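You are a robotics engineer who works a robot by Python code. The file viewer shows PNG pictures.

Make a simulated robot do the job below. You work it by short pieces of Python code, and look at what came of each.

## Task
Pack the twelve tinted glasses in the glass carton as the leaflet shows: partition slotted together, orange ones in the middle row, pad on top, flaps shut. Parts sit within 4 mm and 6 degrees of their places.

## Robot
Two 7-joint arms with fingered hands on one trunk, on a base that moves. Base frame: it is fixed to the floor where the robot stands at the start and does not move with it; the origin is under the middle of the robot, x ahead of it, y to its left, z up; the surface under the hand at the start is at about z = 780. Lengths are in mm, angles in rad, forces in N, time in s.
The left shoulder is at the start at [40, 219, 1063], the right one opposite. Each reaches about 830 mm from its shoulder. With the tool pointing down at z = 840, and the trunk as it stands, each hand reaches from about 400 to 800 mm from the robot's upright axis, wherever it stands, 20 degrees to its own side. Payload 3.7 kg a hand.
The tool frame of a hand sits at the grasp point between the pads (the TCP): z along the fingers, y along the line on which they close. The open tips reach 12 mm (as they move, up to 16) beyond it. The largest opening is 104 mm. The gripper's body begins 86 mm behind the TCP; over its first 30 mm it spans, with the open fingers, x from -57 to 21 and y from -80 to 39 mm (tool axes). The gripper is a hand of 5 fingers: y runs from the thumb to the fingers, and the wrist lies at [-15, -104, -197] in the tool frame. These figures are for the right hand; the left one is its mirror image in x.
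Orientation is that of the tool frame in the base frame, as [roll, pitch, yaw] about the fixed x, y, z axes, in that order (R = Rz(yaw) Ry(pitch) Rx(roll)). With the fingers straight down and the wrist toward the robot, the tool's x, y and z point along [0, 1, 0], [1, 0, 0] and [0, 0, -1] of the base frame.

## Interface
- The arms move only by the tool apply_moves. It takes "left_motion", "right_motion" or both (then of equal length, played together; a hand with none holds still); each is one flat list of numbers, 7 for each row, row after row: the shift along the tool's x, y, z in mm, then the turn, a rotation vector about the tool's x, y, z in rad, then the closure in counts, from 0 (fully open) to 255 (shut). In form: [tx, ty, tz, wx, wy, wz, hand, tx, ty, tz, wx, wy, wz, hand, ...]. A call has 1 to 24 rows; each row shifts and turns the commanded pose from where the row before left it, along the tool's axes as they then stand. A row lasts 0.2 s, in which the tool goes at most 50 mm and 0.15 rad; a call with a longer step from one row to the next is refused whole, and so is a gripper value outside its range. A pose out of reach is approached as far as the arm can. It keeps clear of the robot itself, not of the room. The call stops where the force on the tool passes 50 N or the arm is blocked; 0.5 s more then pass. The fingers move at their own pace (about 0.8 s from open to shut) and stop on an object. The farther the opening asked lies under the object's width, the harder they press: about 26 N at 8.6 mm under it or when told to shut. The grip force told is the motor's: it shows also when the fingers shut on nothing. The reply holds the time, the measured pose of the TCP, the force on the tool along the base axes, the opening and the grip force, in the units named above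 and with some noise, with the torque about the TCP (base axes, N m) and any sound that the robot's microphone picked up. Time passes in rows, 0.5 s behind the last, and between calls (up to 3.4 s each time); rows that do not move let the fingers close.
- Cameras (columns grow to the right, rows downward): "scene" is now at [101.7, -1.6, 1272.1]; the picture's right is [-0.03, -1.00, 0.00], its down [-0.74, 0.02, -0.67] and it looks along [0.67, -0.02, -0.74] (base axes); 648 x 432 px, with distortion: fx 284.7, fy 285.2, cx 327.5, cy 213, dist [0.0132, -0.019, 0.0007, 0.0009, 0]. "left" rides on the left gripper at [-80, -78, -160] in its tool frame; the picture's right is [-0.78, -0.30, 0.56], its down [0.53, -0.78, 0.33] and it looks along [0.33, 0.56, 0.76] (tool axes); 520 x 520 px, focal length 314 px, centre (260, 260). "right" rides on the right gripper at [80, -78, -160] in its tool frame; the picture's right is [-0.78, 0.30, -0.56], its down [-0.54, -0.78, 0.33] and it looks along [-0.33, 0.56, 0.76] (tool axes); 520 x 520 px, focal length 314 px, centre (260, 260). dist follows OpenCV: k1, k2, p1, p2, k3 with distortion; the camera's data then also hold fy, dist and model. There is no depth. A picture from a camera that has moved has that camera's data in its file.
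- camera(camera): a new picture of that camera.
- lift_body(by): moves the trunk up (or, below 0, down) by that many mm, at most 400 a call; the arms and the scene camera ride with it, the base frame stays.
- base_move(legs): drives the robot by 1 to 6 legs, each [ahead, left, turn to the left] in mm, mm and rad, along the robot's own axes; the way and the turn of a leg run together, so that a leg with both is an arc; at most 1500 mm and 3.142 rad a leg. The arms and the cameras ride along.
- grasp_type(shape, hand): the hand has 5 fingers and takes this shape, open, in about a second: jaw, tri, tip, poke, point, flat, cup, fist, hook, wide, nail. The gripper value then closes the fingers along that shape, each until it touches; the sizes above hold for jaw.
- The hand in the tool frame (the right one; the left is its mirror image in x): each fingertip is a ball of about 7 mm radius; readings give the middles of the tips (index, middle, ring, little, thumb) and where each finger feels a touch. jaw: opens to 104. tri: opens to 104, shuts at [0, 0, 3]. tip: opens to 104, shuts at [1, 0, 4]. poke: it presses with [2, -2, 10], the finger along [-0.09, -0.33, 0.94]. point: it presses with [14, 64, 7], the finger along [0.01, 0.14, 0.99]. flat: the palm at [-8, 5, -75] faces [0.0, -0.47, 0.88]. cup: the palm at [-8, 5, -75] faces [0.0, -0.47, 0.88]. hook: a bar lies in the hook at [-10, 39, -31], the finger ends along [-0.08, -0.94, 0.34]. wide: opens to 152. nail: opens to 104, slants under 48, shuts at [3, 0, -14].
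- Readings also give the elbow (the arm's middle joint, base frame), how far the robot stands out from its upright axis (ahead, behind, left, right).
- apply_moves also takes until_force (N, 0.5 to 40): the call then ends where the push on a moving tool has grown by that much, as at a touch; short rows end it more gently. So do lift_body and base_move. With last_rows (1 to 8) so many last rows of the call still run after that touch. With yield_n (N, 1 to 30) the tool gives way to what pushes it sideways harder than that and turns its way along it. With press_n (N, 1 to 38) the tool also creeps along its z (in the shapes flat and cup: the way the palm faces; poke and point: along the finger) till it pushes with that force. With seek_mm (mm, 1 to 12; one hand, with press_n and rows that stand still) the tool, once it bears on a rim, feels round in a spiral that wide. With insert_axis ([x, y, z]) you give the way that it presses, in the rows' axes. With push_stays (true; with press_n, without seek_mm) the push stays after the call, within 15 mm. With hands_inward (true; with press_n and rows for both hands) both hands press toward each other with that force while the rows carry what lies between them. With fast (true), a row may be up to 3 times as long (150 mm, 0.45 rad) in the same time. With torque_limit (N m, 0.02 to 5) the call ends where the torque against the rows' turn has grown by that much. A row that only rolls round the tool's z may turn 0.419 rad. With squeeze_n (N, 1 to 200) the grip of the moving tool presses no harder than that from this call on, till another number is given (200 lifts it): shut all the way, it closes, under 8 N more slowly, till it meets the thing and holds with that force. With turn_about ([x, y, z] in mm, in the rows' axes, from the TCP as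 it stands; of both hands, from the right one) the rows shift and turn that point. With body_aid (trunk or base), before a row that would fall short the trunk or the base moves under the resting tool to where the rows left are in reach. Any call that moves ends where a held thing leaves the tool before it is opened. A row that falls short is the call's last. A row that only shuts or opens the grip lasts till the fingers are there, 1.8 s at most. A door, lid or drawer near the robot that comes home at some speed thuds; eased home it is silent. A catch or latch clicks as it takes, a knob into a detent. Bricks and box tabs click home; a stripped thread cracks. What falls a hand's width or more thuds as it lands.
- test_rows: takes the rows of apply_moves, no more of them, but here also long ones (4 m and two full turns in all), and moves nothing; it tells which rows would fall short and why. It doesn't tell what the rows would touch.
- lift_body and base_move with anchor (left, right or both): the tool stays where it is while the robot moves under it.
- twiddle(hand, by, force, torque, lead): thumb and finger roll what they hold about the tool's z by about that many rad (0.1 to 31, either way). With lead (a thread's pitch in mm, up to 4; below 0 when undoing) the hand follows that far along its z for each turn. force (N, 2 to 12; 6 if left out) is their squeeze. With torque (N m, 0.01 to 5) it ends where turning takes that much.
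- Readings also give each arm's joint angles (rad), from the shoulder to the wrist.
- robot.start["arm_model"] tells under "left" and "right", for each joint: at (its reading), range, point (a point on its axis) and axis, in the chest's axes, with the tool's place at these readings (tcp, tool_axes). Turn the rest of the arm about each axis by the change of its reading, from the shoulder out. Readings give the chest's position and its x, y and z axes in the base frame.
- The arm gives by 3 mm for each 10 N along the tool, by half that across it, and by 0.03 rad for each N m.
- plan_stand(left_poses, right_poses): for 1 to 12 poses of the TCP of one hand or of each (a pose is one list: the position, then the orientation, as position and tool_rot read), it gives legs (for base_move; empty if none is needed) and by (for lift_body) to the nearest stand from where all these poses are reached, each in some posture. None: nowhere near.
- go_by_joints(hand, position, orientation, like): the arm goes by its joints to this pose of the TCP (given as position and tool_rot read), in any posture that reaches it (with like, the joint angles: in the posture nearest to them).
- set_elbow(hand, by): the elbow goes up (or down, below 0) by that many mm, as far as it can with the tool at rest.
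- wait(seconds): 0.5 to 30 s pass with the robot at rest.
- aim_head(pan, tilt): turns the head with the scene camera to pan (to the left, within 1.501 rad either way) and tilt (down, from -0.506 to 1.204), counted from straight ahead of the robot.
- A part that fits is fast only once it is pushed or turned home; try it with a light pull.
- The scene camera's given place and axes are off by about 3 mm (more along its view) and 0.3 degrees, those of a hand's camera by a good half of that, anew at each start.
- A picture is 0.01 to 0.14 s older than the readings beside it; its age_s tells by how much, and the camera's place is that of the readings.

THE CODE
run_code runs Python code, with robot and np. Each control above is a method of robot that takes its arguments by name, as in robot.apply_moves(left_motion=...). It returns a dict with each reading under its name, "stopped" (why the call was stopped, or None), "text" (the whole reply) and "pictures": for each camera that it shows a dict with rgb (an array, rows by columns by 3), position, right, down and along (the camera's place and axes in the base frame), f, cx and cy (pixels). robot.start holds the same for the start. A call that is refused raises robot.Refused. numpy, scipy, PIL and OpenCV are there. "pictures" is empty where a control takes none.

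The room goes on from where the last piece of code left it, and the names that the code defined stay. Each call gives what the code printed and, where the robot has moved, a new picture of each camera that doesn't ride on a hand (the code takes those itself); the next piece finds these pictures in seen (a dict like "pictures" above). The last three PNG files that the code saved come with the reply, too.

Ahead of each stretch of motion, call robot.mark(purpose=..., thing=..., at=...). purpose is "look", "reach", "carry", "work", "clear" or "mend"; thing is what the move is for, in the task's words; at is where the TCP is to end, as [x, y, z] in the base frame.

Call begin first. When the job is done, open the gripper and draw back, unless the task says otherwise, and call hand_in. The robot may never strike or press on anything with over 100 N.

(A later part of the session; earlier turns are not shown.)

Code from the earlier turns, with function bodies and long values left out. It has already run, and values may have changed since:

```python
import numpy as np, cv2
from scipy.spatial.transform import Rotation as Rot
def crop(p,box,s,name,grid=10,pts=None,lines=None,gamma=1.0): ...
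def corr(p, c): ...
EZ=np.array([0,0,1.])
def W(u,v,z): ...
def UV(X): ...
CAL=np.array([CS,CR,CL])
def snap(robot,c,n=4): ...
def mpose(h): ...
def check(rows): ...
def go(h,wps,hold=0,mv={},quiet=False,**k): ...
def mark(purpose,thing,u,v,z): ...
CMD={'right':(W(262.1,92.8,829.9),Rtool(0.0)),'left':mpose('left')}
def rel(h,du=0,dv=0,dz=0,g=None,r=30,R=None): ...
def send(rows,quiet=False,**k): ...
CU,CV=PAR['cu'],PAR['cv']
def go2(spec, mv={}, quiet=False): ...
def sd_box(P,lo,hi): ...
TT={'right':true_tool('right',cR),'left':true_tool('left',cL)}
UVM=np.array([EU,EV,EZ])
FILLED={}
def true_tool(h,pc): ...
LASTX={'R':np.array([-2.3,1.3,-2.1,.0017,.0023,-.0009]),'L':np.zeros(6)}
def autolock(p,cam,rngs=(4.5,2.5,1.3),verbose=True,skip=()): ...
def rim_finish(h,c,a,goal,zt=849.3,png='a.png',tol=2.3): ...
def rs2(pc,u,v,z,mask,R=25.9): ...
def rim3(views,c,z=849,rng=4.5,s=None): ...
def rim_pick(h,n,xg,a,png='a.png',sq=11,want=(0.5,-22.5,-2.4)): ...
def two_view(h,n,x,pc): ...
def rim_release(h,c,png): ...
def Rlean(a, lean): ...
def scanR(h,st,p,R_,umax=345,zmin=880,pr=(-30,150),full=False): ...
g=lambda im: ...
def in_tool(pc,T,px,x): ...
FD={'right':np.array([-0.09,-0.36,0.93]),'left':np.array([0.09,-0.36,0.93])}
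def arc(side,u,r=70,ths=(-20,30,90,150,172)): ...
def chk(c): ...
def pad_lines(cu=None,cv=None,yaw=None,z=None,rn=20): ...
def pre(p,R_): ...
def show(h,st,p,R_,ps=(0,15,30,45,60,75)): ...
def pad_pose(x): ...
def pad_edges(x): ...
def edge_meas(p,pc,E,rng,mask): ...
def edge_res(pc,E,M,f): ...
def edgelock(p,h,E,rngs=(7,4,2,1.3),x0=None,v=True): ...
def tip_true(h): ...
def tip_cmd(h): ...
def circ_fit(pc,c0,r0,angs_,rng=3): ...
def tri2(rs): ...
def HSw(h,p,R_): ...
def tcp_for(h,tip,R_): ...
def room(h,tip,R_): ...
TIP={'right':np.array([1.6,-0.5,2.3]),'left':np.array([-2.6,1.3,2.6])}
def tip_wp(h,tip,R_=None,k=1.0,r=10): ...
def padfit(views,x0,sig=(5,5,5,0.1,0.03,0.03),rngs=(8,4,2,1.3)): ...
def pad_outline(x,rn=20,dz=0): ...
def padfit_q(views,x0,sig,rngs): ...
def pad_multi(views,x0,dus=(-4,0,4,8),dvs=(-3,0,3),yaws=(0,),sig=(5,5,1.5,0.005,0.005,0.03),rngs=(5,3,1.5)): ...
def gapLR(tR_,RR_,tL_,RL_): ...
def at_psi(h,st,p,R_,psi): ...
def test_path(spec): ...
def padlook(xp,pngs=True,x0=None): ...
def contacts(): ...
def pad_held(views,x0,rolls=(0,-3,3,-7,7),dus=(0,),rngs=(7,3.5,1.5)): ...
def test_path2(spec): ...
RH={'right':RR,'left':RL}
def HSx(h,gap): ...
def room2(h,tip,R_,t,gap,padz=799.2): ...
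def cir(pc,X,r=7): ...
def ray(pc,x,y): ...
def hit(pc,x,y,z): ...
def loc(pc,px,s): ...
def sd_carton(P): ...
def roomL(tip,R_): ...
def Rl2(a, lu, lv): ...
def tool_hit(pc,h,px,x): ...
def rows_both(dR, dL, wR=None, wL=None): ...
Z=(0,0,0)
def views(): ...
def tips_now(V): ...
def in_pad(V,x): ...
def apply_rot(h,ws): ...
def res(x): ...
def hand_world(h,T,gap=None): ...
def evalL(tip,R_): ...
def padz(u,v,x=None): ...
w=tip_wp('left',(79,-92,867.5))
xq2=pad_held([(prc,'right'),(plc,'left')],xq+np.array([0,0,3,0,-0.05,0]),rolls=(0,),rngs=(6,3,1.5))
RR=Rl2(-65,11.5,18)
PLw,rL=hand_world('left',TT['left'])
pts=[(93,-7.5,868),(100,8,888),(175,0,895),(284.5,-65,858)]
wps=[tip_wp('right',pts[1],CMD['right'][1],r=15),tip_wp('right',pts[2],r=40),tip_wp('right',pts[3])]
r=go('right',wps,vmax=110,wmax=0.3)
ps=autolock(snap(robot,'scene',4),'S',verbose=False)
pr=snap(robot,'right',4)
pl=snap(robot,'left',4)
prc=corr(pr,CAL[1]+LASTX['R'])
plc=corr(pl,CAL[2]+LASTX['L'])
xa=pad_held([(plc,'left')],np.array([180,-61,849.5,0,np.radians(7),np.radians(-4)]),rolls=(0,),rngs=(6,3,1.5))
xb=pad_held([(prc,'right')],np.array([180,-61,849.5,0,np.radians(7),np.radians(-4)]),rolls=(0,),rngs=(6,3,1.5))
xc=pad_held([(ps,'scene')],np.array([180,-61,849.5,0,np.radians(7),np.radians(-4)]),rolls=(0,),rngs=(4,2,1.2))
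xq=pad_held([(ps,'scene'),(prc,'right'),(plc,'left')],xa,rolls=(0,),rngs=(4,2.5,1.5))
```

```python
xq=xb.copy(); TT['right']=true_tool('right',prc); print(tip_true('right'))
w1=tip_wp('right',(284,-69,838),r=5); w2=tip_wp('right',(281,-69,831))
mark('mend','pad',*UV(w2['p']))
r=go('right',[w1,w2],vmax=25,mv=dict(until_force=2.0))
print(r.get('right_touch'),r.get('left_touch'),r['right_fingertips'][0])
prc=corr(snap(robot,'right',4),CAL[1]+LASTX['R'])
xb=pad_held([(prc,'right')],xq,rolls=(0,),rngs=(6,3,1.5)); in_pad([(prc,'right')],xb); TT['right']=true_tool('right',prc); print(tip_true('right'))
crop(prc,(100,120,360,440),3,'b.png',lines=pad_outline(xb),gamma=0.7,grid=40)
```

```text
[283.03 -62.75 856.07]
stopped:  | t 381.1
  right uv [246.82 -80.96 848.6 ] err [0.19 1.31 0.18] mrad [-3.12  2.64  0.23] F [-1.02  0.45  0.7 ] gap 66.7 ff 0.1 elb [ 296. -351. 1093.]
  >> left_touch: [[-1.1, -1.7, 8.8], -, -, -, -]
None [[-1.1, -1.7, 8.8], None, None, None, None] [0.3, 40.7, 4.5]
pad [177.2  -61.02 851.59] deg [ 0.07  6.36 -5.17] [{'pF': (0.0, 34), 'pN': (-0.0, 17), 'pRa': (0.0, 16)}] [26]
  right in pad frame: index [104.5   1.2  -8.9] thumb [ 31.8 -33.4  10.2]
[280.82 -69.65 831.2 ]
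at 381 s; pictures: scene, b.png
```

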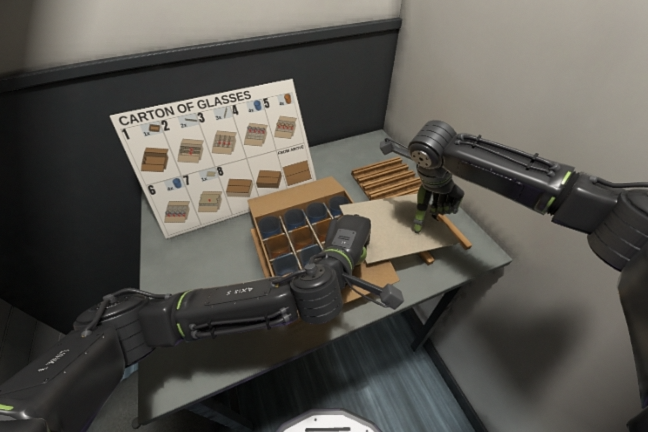

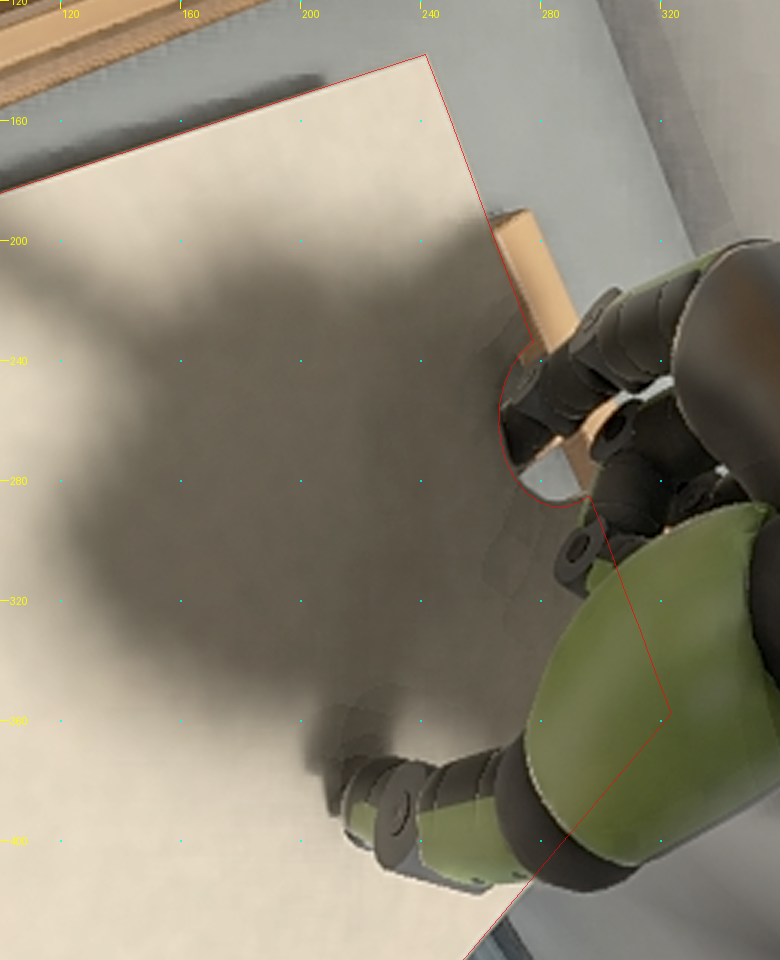

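```python
def prof(s):
    zR=np.interp(s,[0,10,20,40,60,72,112],[1,6,9.5,14,16.5,19,19]); tl=np.interp(s,[0,10,20,40,60,72,112],[0,-1.5,-2.6,-3.9,-4.7,-5.5,-5.5])
    return np.array([-s-6.5,16*s/112,zR]),np.array([-s,0,-2*min(s,60)/60]),np.radians(tl)
def push_rows(S,first=False):
    P=[prof(s) for s in S]; dR=[b[0]-a[0] for a,b in zip(P[:-1],P[1:])]; dL=[b[1]-a[1] for a,b in zip(P[:-1],P[1:])]; w=[(0,b[2]-a[2],0) for a,b in zip(P[:-1],P[1:])]
    if first: dR=[P[0][0]/2]*2+dR; dL=[np.zeros(3)]*2+dL; w=[(0,0,0)]*2+w
    return rows_both(dR,dL,w,None),w
rows,w=push_rows([0,3,7,12,17,22,27,32,37,42,47,50],True); check(rows)
mark('mend','pad',*(UV(CMD['right'][0])+prof(50)[0]))
r=send(rows,until_force=4)
if not r['stopped']: apply_rot('right',w)
contacts()
prc=corr(snap(robot,'right',3),CAL[1]+LASTX['R'])
xb=pad_held([(prc,'right')],np.array([127.5,-57.5,857,0,np.radians(2.2),np.radians(-3)]),rolls=(0,),dus=(0,-4,4),rngs=(7,3.5,1.5)); in_pad([(prc,'right')],xb); TT['right']=true_tool('right',prc); print(tip_true('right'))
crop(prc,(0,0,520,520),2,'b.png',lines=pad_outline(xb),gamma=0.7,grid=40)
plc=corr(snap(robot,'left',3),CAL[2]+LASTX['L'])
crop(plc,(160,100,520,460),3,'a.png',lines=pad_outline(xb),gamma=0.7,grid=40)
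```

```text
stopped:  | t 384.7
  right uv [189.82 -75.91 861.7 ] err [ 0.83 -0.79  0.8 ] mrad [-1.91  3.07 -0.81] F [ 0.51 -0.02  0.3 ] gap 69.8 ff 0.1 elb [ 274. -323. 1092.]
  left uv [ 29.01 -88.21 869.3 ] err [ 2.61 -0.31 -1.01] mrad [-3.27  2.61 -7.81] F [-0.6  -0.78  0.2 ] gap 0.0 ff 0.0 elb [-405. -141.  946.]
right no touch [-0.1 40.5  3.5]
left no touch [-2.4  0.2  3.2]
pad [125.05 -54.83 858.08] deg [-0.32  1.27 -4.6 ] [{'pF': (0.0, 35), 'pN': (0.0, 18), 'pRa': (0.0, 16)}] [27, 26, 26]
  right in pad frame: index [100.1  -1.5  -7.6] thumb [ 27.1 -35.3  10.9]
[225.45 -64.78 847.34]
at 385 s; pictures: scene, b.png, a.png
```

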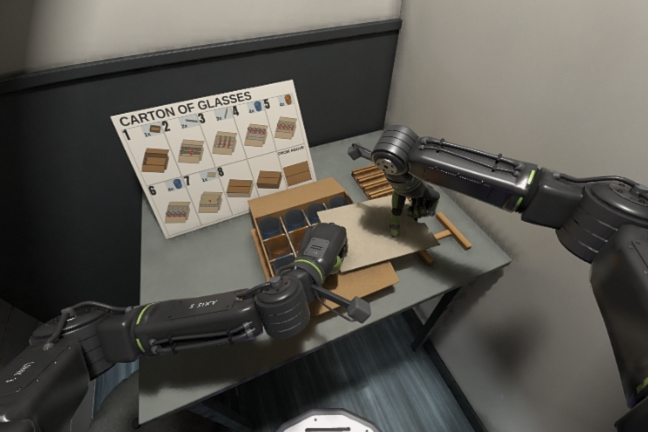

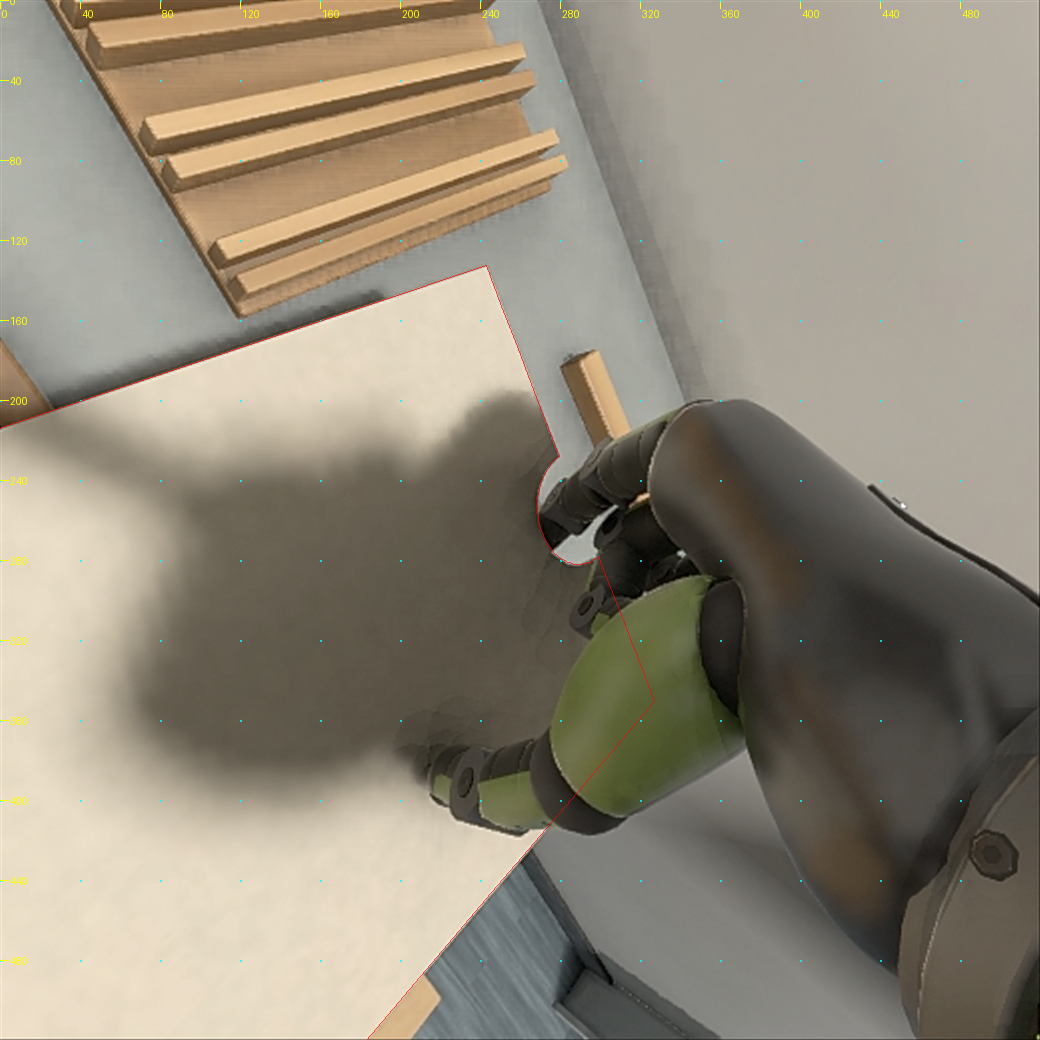

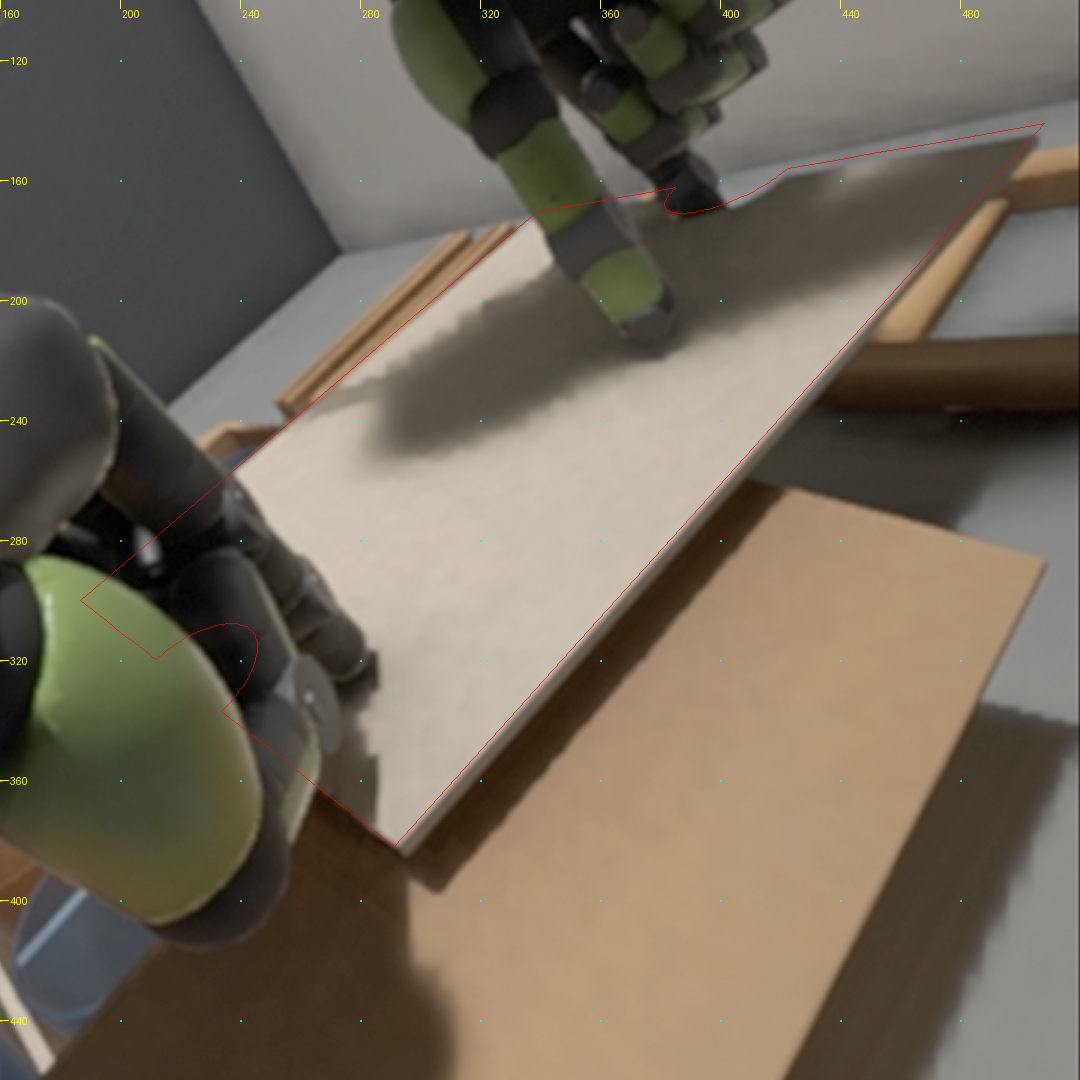

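```python
def prof(s):
    zR=np.interp(s,[50,60,72,112],[0,1,2.2,2.2]); tl=np.interp(s,[50,72,112],[0,-1.2,-1.2])
    return np.array([-s,-1.0*(s-50)/57,zR]),np.array([-s,0,0]),np.radians(tl)
rows,w=push_rows([50,54,61,70,79,88,96,103,107]); check(rows)
mark('mend','pad',*(UV(CMD['right'][0])+prof(107)[0]-prof(50)[0]))
r=send(rows)
if not r['stopped']: apply_rot('right',w)
contacts()
ps=autolock(snap(robot,'scene',4),'S',verbose=False)
prc=corr(snap(robot,'right',3),CAL[1]+LASTX['R'])
xb=pad_held([(prc,'right')],np.array([68,-55.5,858,0,0,np.radians(-4.3)]),rolls=(0,),dus=(0,-4,4),rngs=(7,3.5,1.5)); in_pad([(prc,'right')],xb); TT['right']=true_tool('right',prc); print(tip_true('right'))
xc=pad_multi([(ps,'scene')],np.array([68,-55.5,857.3,0,0,np.radians(-4.3)]),dus=(-3,0,3),sig=(5,5,0.3,0.003,0.003,0.05),rngs=(3,2,1.2))
crop(prc,(0,0,520,520),2,'b.png',lines=pad_outline(xb),gamma=0.7,grid=40)
plc=corr(snap(robot,'left',3),CAL[2]+LASTX['L'])
crop(plc,(0,100,520,520),2,'a.png',lines=pad_outline(xc),gamma=0.7,grid=40)
crop(ps,(230,150,450,340),5,'c.png',lines=pad_outline(xc),gamma=0.8,grid=20)
```

```text
stopped:  | t 386.8
  right uv [131.46 -77.84 865.  ] err [-0.25 -1.72  2.68] mrad [-4.3   4.85  0.13] F [-0.77 -0.23  0.1 ] gap 69.8 ff 0.0 elb [ 252. -293. 1109.]
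  left uv [-29.22 -89.14 871.5 ] err [ 1.38 -1.24  1.19] mrad [-3.27  2.61 -7.81] F [-0.29 -0.34 -0.6 ] gap 0.0 ff 0.1 elb [-468. -149.  959.]
right no touch [-0.1 40.5  3.5]
left no touch [-2.4  0.2  3.2]
lock S [ 0.   0.4 -0.9] [-0.6 -0.5 -1.3] 16
pad [ 67.15 -46.28 858.35] deg [ -0.01   0.01 -10.07] [{'pF': (0.0, 36), 'pN': (0.0, 18), 'pRa': (-0.0, 18)}] [28, 24, 27]
  right in pad frame: index [101.1  -1.   -6.3] thumb [ 31.8 -41.6  12.7]
[167.54 -65.36 851.08]
pad [ 70.17 -46.24 857.33] deg [  0.04   0.03 -10.12] [{'pF': (0.0, 19), 'pN': (0.0, 24), 'pLa': (0.0, 4)}] 19
at 387 s; pictures: scene, b.png, a.png, c.png
```

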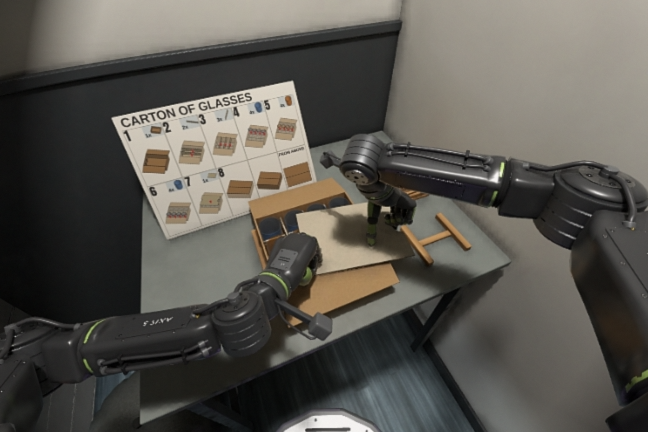

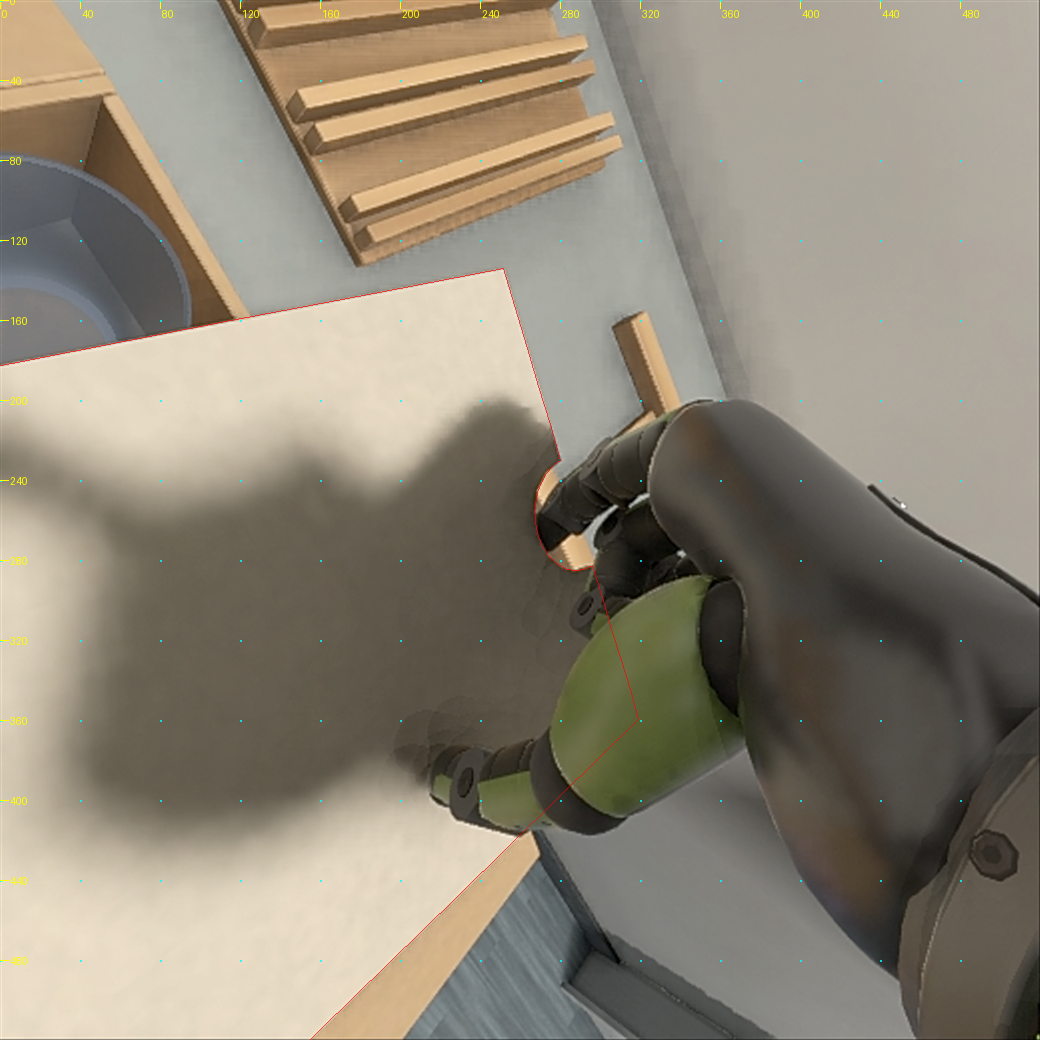

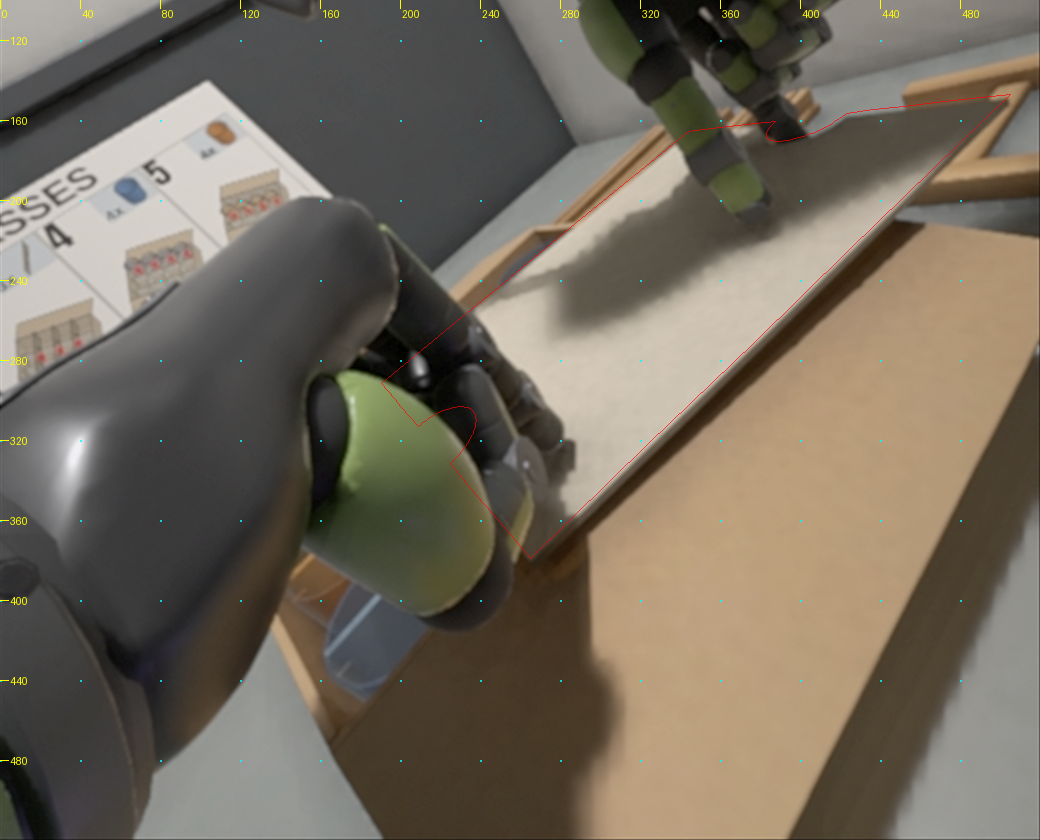

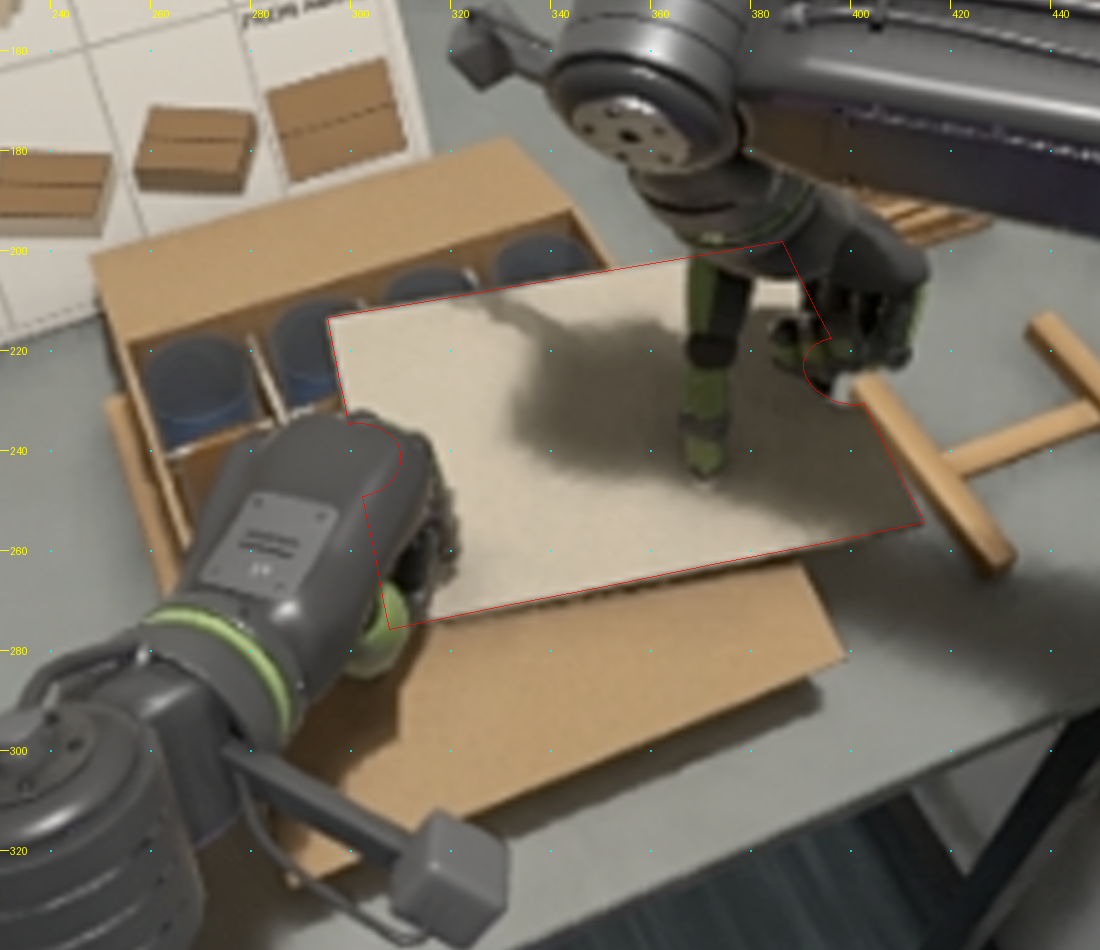

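```python
print(FILLED)
xs=xc.copy(); xs[:2]=(69.8,-46.2); xs[2]=857.3; xs[3:5]=0
c,R_=pad_pose(xs); nc=UV(c+R_@np.array([-115,0,0])); print('notch centre',nc)
def clear_all(h,tip,R_,x,gap=None):
    P,r_=hand_world(h,(tcp_for(h,tip,R_),R_),gap); c,Rq=pad_pose(x)
    Q=np.array([Rq.T@(W(*p)-c) for p in P]); dp=(sd_box(Q,(-115,-85.4,-3),(115,85.4,0))-r_); dc=sd_carton(P)-r_
    dp[:3]=99; dc[:3]=99
    return ('pad',int(dp.argmin()),round(dp.min(),1),'carton',int(dc.argmin()),round(dc.min(),1))
xf=np.array([CU,CV,851.6,0,0,0])
for o in ((-42,-26,0),(-42,-26,-8),(-35,-26,-20),(-42,-22,0)):
    R_=Rl2(*o); d=UVM@R_@FD['left']
    print(o,np.degrees(np.arctan2(d[:2],-d[2])).round(),clear_all('left',(-32,-28,849),R_,xs),clear_all('left',(CU-101.5,CV-2,842),R_,xf))
print(clear_all('right',(CU+99.5,CV-1,842.5),RH['right'],xf,69))
print(Rot.from_matrix(RH['right']@Rl2(-65,6,18).T).as_rotvec()*57.3)
# lock both hand cameras on the pad as the scene camera sees it
prc=edgelock(snap(robot,'right',4),'right',pad_edges(xs),rngs=(5,3,1.5)); print(tip_true('right'),tip_cmd('right'))
plc=autolock(snap(robot,'left',4),'L',verbose=False); TT['left']=true_tool('left',plc); print(tip_true('left'),tip_cmd('left'))
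```

```text
{(4, 1): array([84.2 , 52.92]), (1, 1): (-95.3, 54.5), (2, 1): array([-32.68,  54.3 ]), (3, 1): array([24.75, 53.16]), (4, 2): array([84.47, -6.17]), (1, 2): array([-91.13,  -6.32]), (3, 2): array([24.97, -6.69]), (2, 2): array([-34.23,  -6.8 ]), (4, 3): array([ 84.78, -64.27]), (1, 3): array([-91.02, -63.52]), (2, 3): array([-32.07, -63.35]), (3, 3): array([ 27.48, -63.99])}
notch centre [-43.41 -25.99 857.3 ]
(-42, -26, 0) [  8. -12.] ('pad', 19, np.float64(11.7), 'carton', 7, np.float64(13.5)) ('pad', 7, np.float64(9.6), 'carton', 7, np.float64(6.5))
(-42, -26, -8) [ 8. -4.] ('pad', 19, np.float64(8.3), 'carton', 19, np.float64(10.7)) ('pad', 19, np.float64(8.0), 'carton', 19, np.float64(3.8))
(-35, -26, -20) [9. 6.] ('pad', 19, np.float64(2.7), 'carton', 19, np.float64(5.6)) ('pad', 19, np.float64(2.4), 'carton', 19, np.float64(-1.4))
(-42, -22, 0) [  4. -12.] ('pad', 7, np.float64(12.5), 'carton', 7, np.float64(14.6)) ('pad', 7, np.float64(10.4), 'carton', 7, np.float64(7.6))
('pad', 18, np.float64(2.4), 'carton', 18, np.float64(-0.3))
[-0.24 -0.14 -1.7 ]
lock R [-0.2  0.9  1.2] [ 0.  -0.1 -0.4] {'pF': (0.0, 35), 'pN': (-0.0, 19), 'pRa': (0.0, 18)} [28, 28]
[170.14 -65.34 850.09] [169.36 -63.62 849.33]
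lock L [-1.7  0.3 -2. ] [ 0.3  7.8 -6.1] 10 scores [35, 30, 33, 31, 24, 30]
[-26.51 -91.19 869.38] [-27.29 -88.48 868.74]
at 387 s; pictures: none, as the robot has not moved
```

```python
RL=Rl2(-42,-25,-2); RH['left']=RL
wps=[tip_wp('left',(-32,-62,877),Rl2(-39,-25.5,-10),r=25),tip_wp('left',(-40,-19,869))]
mark('reach','pad',*UV(wps[-1]['p']))
r=go('left',wps,vmax=70,wmax=0.35)
pl=snap(robot,'left',5)
plc=autolock(pl,'L',verbose=False); TT['left']=true_tool('left',plc); print('carton lock',tip_true('left'),tip_cmd('left'))
plp=edgelock(pl,'left',pad_edges(xs),rngs=(5,3,1.5)); print('pad lock',tip_true('left'))
rings=[[W(u+rr*np.cos(t),v+rr*np.sin(t),848.5) for t in np.linspace(0,6.3,40)] for (u,v) in (FILLED[(2,2)],FILLED[(2,3)],FILLED[(1,3)],FILLED[(2,1)]) for rr in (25,)]
T=TT['left']
crop(plp,(170,200,400,460),4,'a.png',lines=pad_outline(xs)+rings+[cir(plp,T[0]+T[1]@TIP['left']),cir(plp,T[0]+T[1]@TIP['left']-20*EZ)],gamma=0.6,grid=20)
```

```text
stopped:  | t 388.7
  left uv [-42.99 -17.14 870.1 ] err [ 0.94 -2.11  0.28] mrad [-0.54  4.49 -2.54] F [-0.95 -0.08 -0.7 ] gap 0.0 ff 0.1 elb [-494. -114. 1021.]
lock L [ 0.9  1.2 -0.5] [-0.5 -0.9  1.7] 12 scores [37, 36, 24, 28, 22, 25]
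carton lock [-40.65 -19.57 869.49] [-40.78 -16.35 868.38]
lock L [-0.3  2.1  0.9] [ 0.2  1.4 -1.5] {'pF': (0.1, 41), 'pN': (0.0, 23), 'pLb': (-0.0, 30), 'pRa': (-0.0, 11)} [36, 36]
pad lock [-40.86 -18.31 868.27]
at 389 s; pictures: scene, a.png
```

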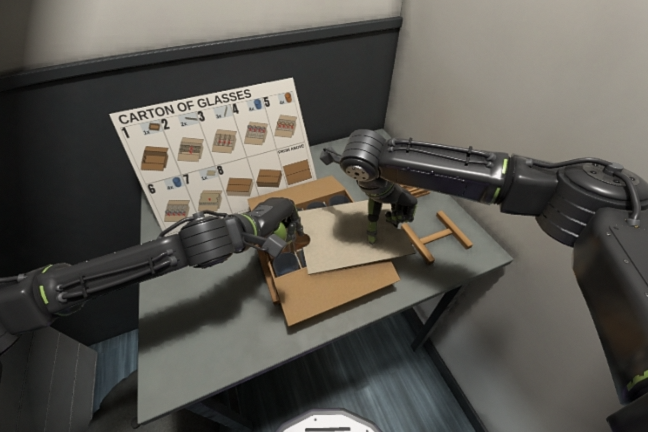

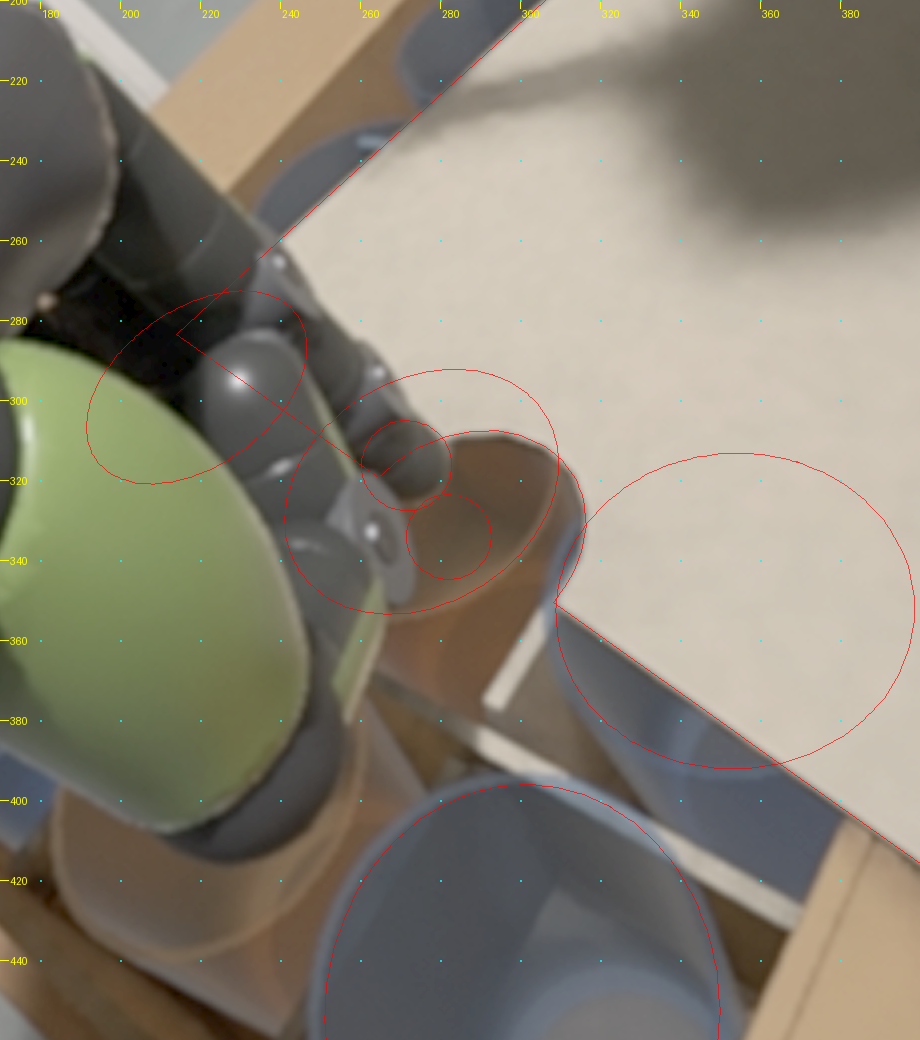

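```python
TT['left']=true_tool('left',plp)
wl=[tip_wp('left',(-40.5,-19,849.5),r=3),tip_wp('left',(-38.5,-3,849.3),r=0),tip_wp('left',(-35.5,-18.5,849.3))]
mark('mend','pad',*UV(wl[-1]['p']))
r=go('left',wl[:2],vmax=24,mv=dict(until_force=2.5))
if not r['stopped']:
    r=go2({'left':(wl[2:],dict(vmax=30)),'right':([rel('right',0.3,-3.5,-0.7)],dict(vmax=10))})
contacts()
V=views(); x5=pad_held(V,xs+np.array([0,3.5,0,0,0,np.radians(-5)]),rolls=(0,),dus=(0,),rngs=(9,4,1.5)); in_pad(V,x5); tips_now(V)
crop(V[1][0],(170,200,400,460),4,'a.png',lines=pad_outline(x5)+rings,gamma=0.6,grid=20)
crop(V[0][0],(100,100,380,450),3,'b.png',lines=pad_outline(x5),gamma=0.6,grid=20)
```

```text
stopped:  | t 390.2
  left uv [-39.97  -0.28 852.  ] err [ 1.6  -0.55  1.13] mrad [ 0.02 -0.34 -4.38] F [0.14 0.17 0.2 ] gap 0.0 ff 0.1 elb [-488. -113. 1020.]
rows 2
stopped:  | t 391.0
  left uv [-36.82 -17.59 851.4 ] err [ 1.75 -2.36  0.53] mrad [ 0.06  1.04 -4.67] F [ 0.39  0.32 -0.4 ] gap 0.0 ff 0.0 elb [-486. -114. 1008.]
  right uv [134.05 -82.06 863.1 ] err [ 2.03 -2.44  1.48] mrad [-4.82  3.56 -2.63] F [-0.67 -0.66 -0.2 ] gap 69.8 ff 0.1 elb [ 254. -292. 1111.]
right no touch [-0.1 40.5  3.5]
left no touch [-2.4  0.2  3.2]
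pad [ 68.76 -41.43 856.3 ] deg [ -0.49  -0.78 -13.79] [{'pF': (0.2, 35), 'pN': (0.0, 19), 'pRa': (0.1, 18)}, {'pF': (-0.4, 33), 'pN': (0.1, 28), 'pLb': (0.1, 28)}] [47]
  right in pad frame: index [104.3  -2.4  -8.1] thumb [ 37.9 -47.4  11.4]
  left in pad frame: index [-107.3   -2.9   -9.6] thumb [-122.5  -13.7   29.8]
right index [169.52 -68.73 849.72] thumb [ 94.11 -96.4  868.57]
left index [-35.96 -18.74 845.17] thumb [-53.88 -25.21 884.41]
at 391 s; pictures: scene, a.png, b.png
```

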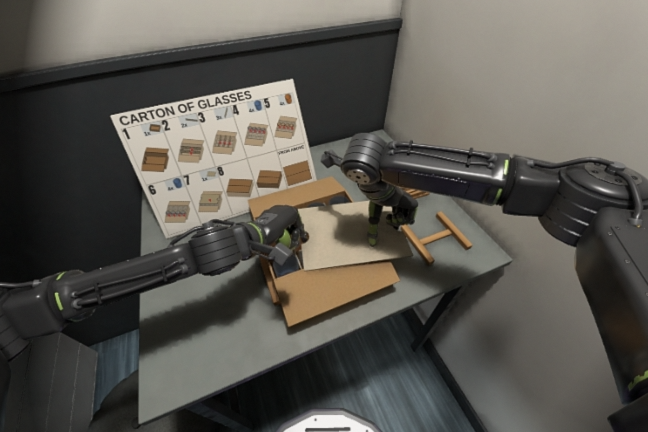

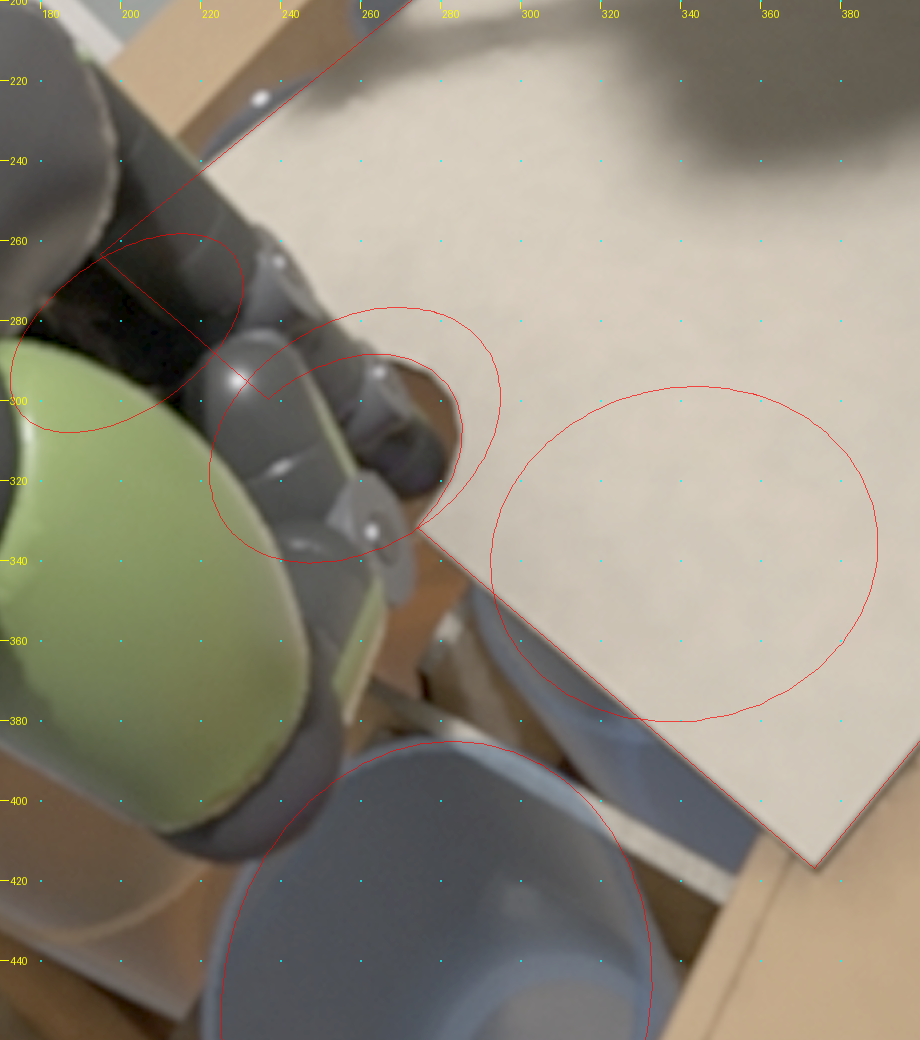

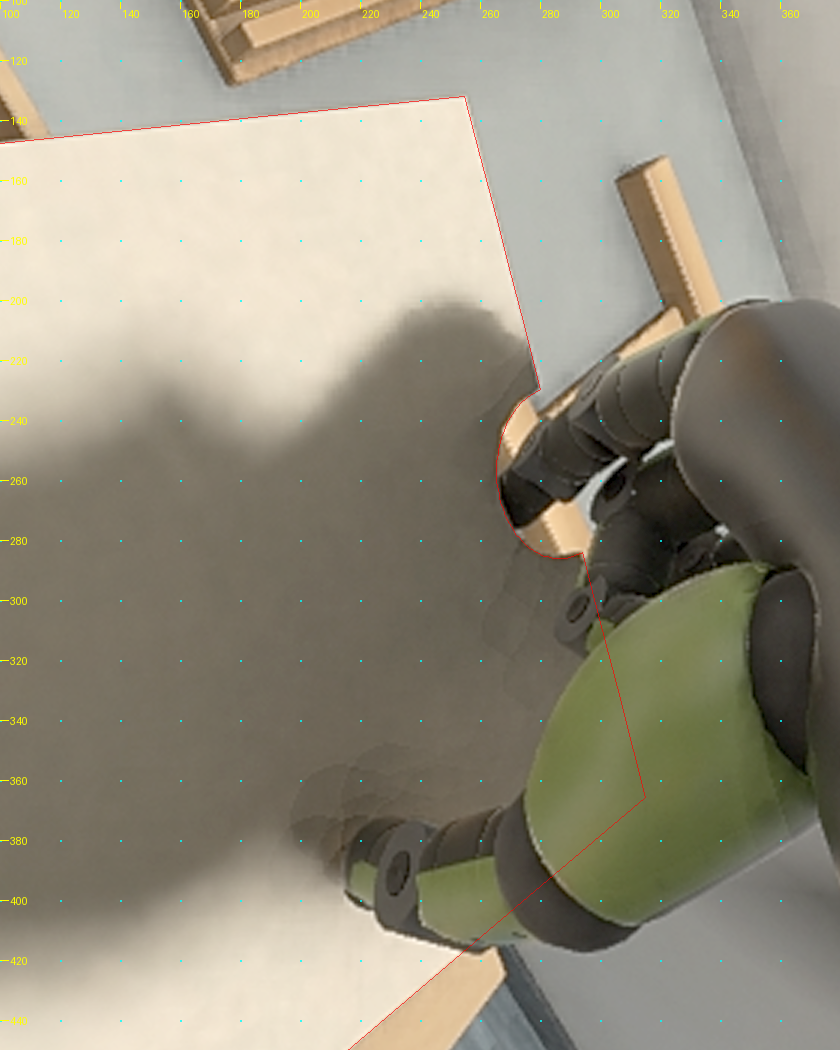

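```python
e=np.array([np.cos(x5[5]),np.sin(x5[5]),0]); n_=np.array([-e[1],e[0],0])
mark('reach','pad',*(UV(CMD['right'][0])-8*e))
r=send(rows_both([-3.0*e-0.4*n_]*2,[3.2*e+np.array([0,0,0.2])]*2),quiet=True)
r=send(rows_both([Z]*5,[Z]*5),press_n=4.5,hands_inward=True)
contacts()
V=views(); x6=pad_held(V,x5,rolls=(0,),dus=(0,),rngs=(6,3,1.5)); in_pad(V,x6); tips_now(V)
crop(V[1][0],(170,200,400,460),4,'a.png',lines=pad_outline(x6),gamma=0.6,grid=20)
crop(V[0][0],(100,100,380,450),3,'b.png',lines=pad_outline(x6),gamma=0.6,grid=20)
```

```text
stopped:  | t 393.4
  right uv [125.64 -78.09 863.2 ] err [0. 0. 0.] mrad [0. 0. 0.] F [ 6.42 -1.54 -0.9 ] gap 68.8 ff 0.0 elb [ 249. -286. 1118.]
  left uv [-30.6  -18.67 851.6 ] err [0. 0. 0.] mrad [0. 0. 0.] F [-6.2  2.  -0.1] gap 0.0 ff 0.1 elb [-480. -116. 1012.]
  >> left_mean force: [0.11, 3.65, 0.0] | left_touch: [[-7.2, 4.7, 1.7], -, -, -, -] | right_mean force: [-0.01, -3.36, 0.08] | right_touch: [[2.9, 39.1, -3.1], -, -, -, -]
right touch from ball (u,v,z) [-3.92  3.01  6.78] tip [ 0.3 43.1  3.8]
left touch from ball (u,v,z) [ 4.75 -0.96  4.28] tip [-2.1  1.2  3.6]
pad [ 68.46 -41.18 858.77] deg [ -0.48  -0.82 -13.83] [{'pF': (0.0, 37), 'pN': (0.0, 19), 'pRa': (0.1, 21)}, {'pF': (-0.1, 42), 'pLb': (0.0, 26)}] [47]
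  right in pad frame: index [ 99.1  -1.3 -11.2] thumb [ 30.6 -47.5   9.1]
  left in pad frame: index [-100.1   -0.7  -10.1] thumb [-115.7  -12.7   29.5]
right index [164.5 -66.2 849.1] thumb [ 86.67 -94.5  868.68]
left index [-28.8  -18.08 847.18] thumb [-47.3  -25.53 886.55]
at 393 s; pictures: scene, a.png, b.png
```

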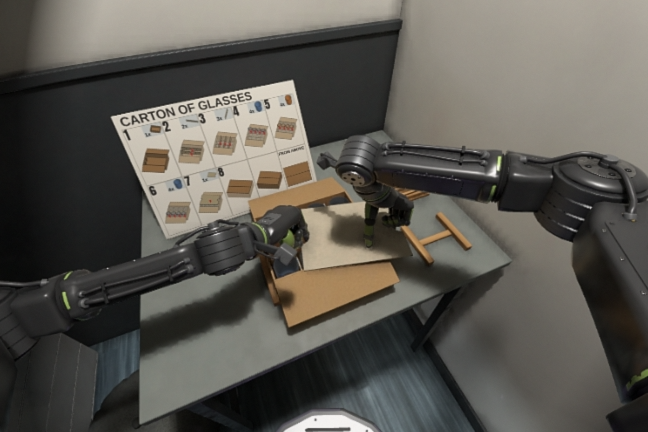

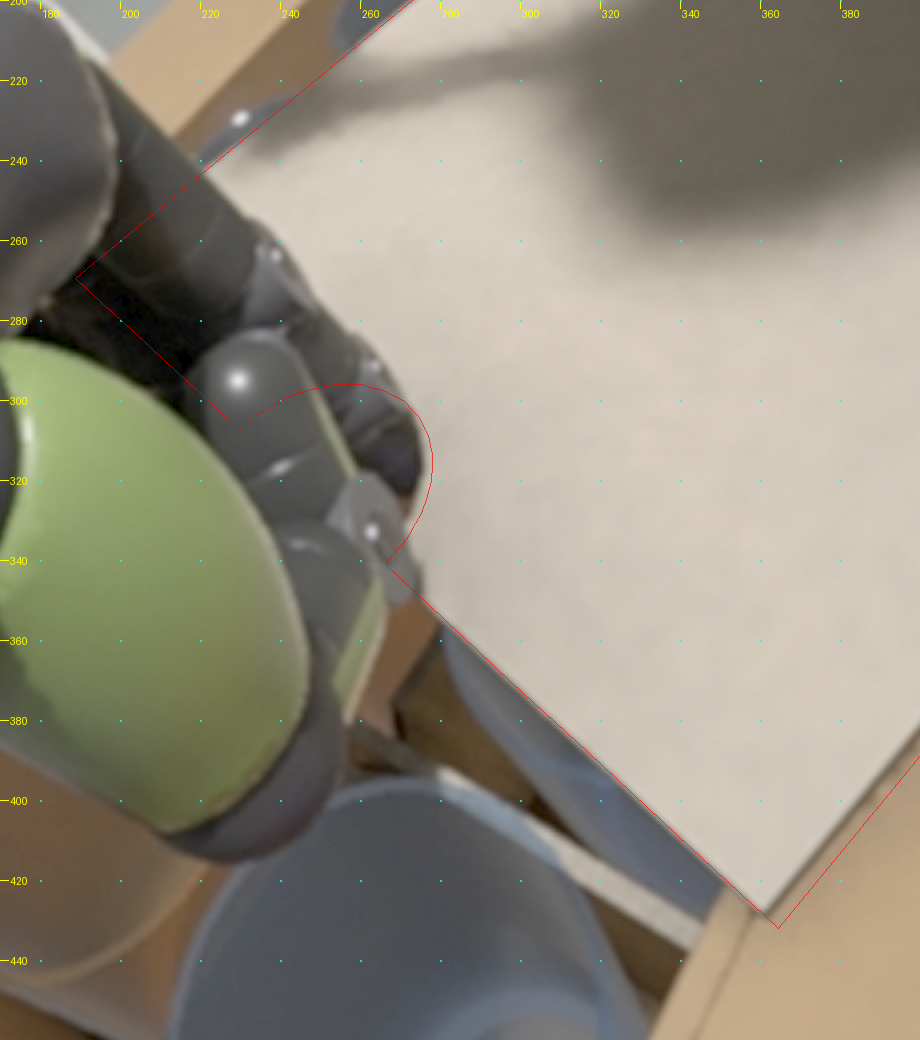

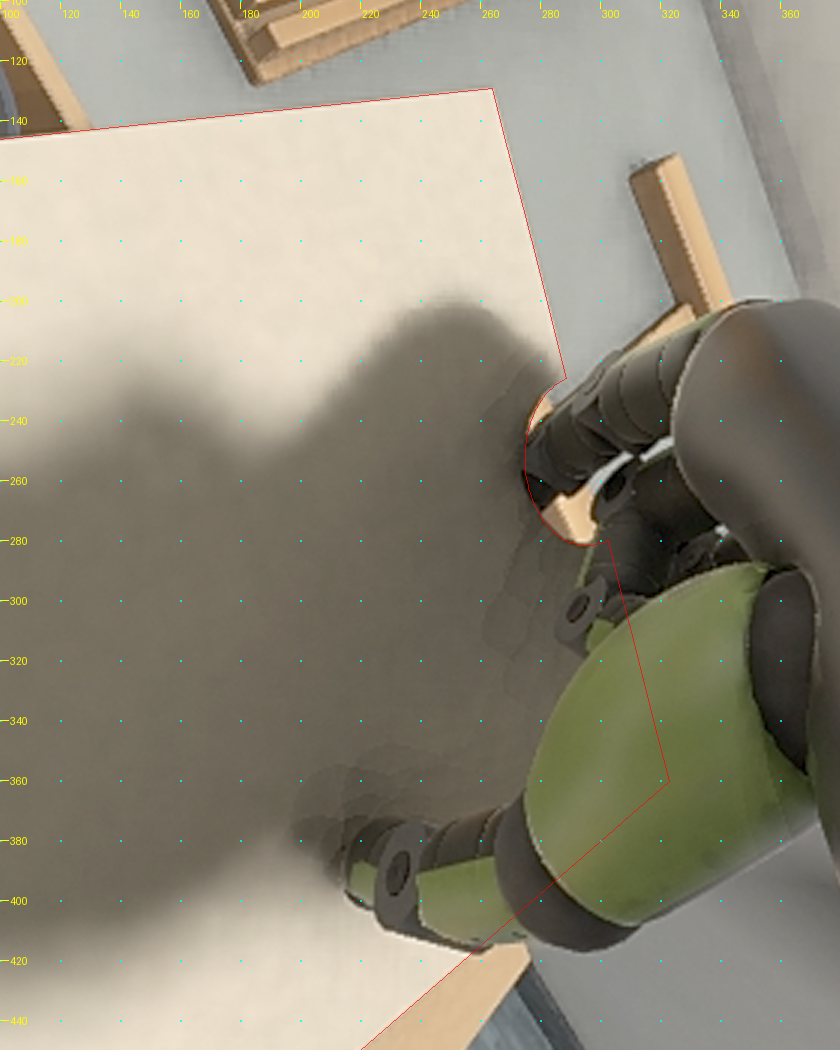

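```python
mark('carry','pad',*UV(CMD['right'][0]+18*EZ))
D=[(0,0,z) for z in (1.5,3,4,4,3.5,2)]
r=send(rows_both(D,D),press_n=5,hands_inward=True)
contacts()
V=views(); x7=pad_held(V,x6+np.array([0,0,18,0,0,0]),rolls=(0,-3,3,-6,6),rngs=(7,3.5,1.5)); in_pad(V,x7); tips_now(V)
crop(V[1][0],(100,100,520,520),2,'a.png',lines=pad_outline(x7),gamma=0.6,grid=40)
crop(V[0][0],(0,80,400,520),2,'b.png',lines=pad_outline(x7),gamma=0.6,grid=40)
```

```text
stopped:  | t 395.1
  right uv [126.72 -79.58 880.7 ] err [0. 0. 0.] mrad [0. 0. 0.] F [ 2.51 -1.12  0.3 ] gap 68.8 ff 0.0 elb [ 254. -285. 1128.]
  left uv [-29.57 -20.36 869.4 ] err [0. 0. 0.] mrad [0. 0. 0.] F [-2.74  0.14 -1.6 ] gap 0.0 ff 0.0 elb [-480. -112. 1016.]
  >> left_touch: [[-6.7, 6.9, 1.5], -, -, -, -] | right_touch: [[3.0, 40.8, -2.6], -, -, -, -]
right touch from ball (u,v,z) [-3.71  3.27  5.3 ] tip [-0.1 44.2  3. ]
left touch from ball (u,v,z) [ 4.46 -0.99  5.25] tip [-1.5  3.3  4.4]
pad [ 70.66 -41.38 875.73] deg [  1.52  -0.47 -13.08] [{'pF': (0.6, 24), 'pN': (0.3, 18), 'pRa': (-0.1, 22)}, {'pF': (-0.1, 30), 'pN': (0.0, 31), 'pLb': (0.0, 26), 'pRa': (0.0, 12)}] [44, 27, 44, 28, 44]
  right in pad frame: index [97.1 -2.2 -9. ] thumb [ 26.8 -47.7  11.5]
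  left in pad frame: index [-99.1  -0.1 -10.5] thumb [-116.   -12.6   29.5]
right index [164.84 -65.25 867.16] thumb [ 85.86 -94.19 886.02]
left index [-25.74 -18.78 864.7 ] thumb [-45.48 -28.1  904.33]
at 395 s; pictures: scene, a.png, b.png
```

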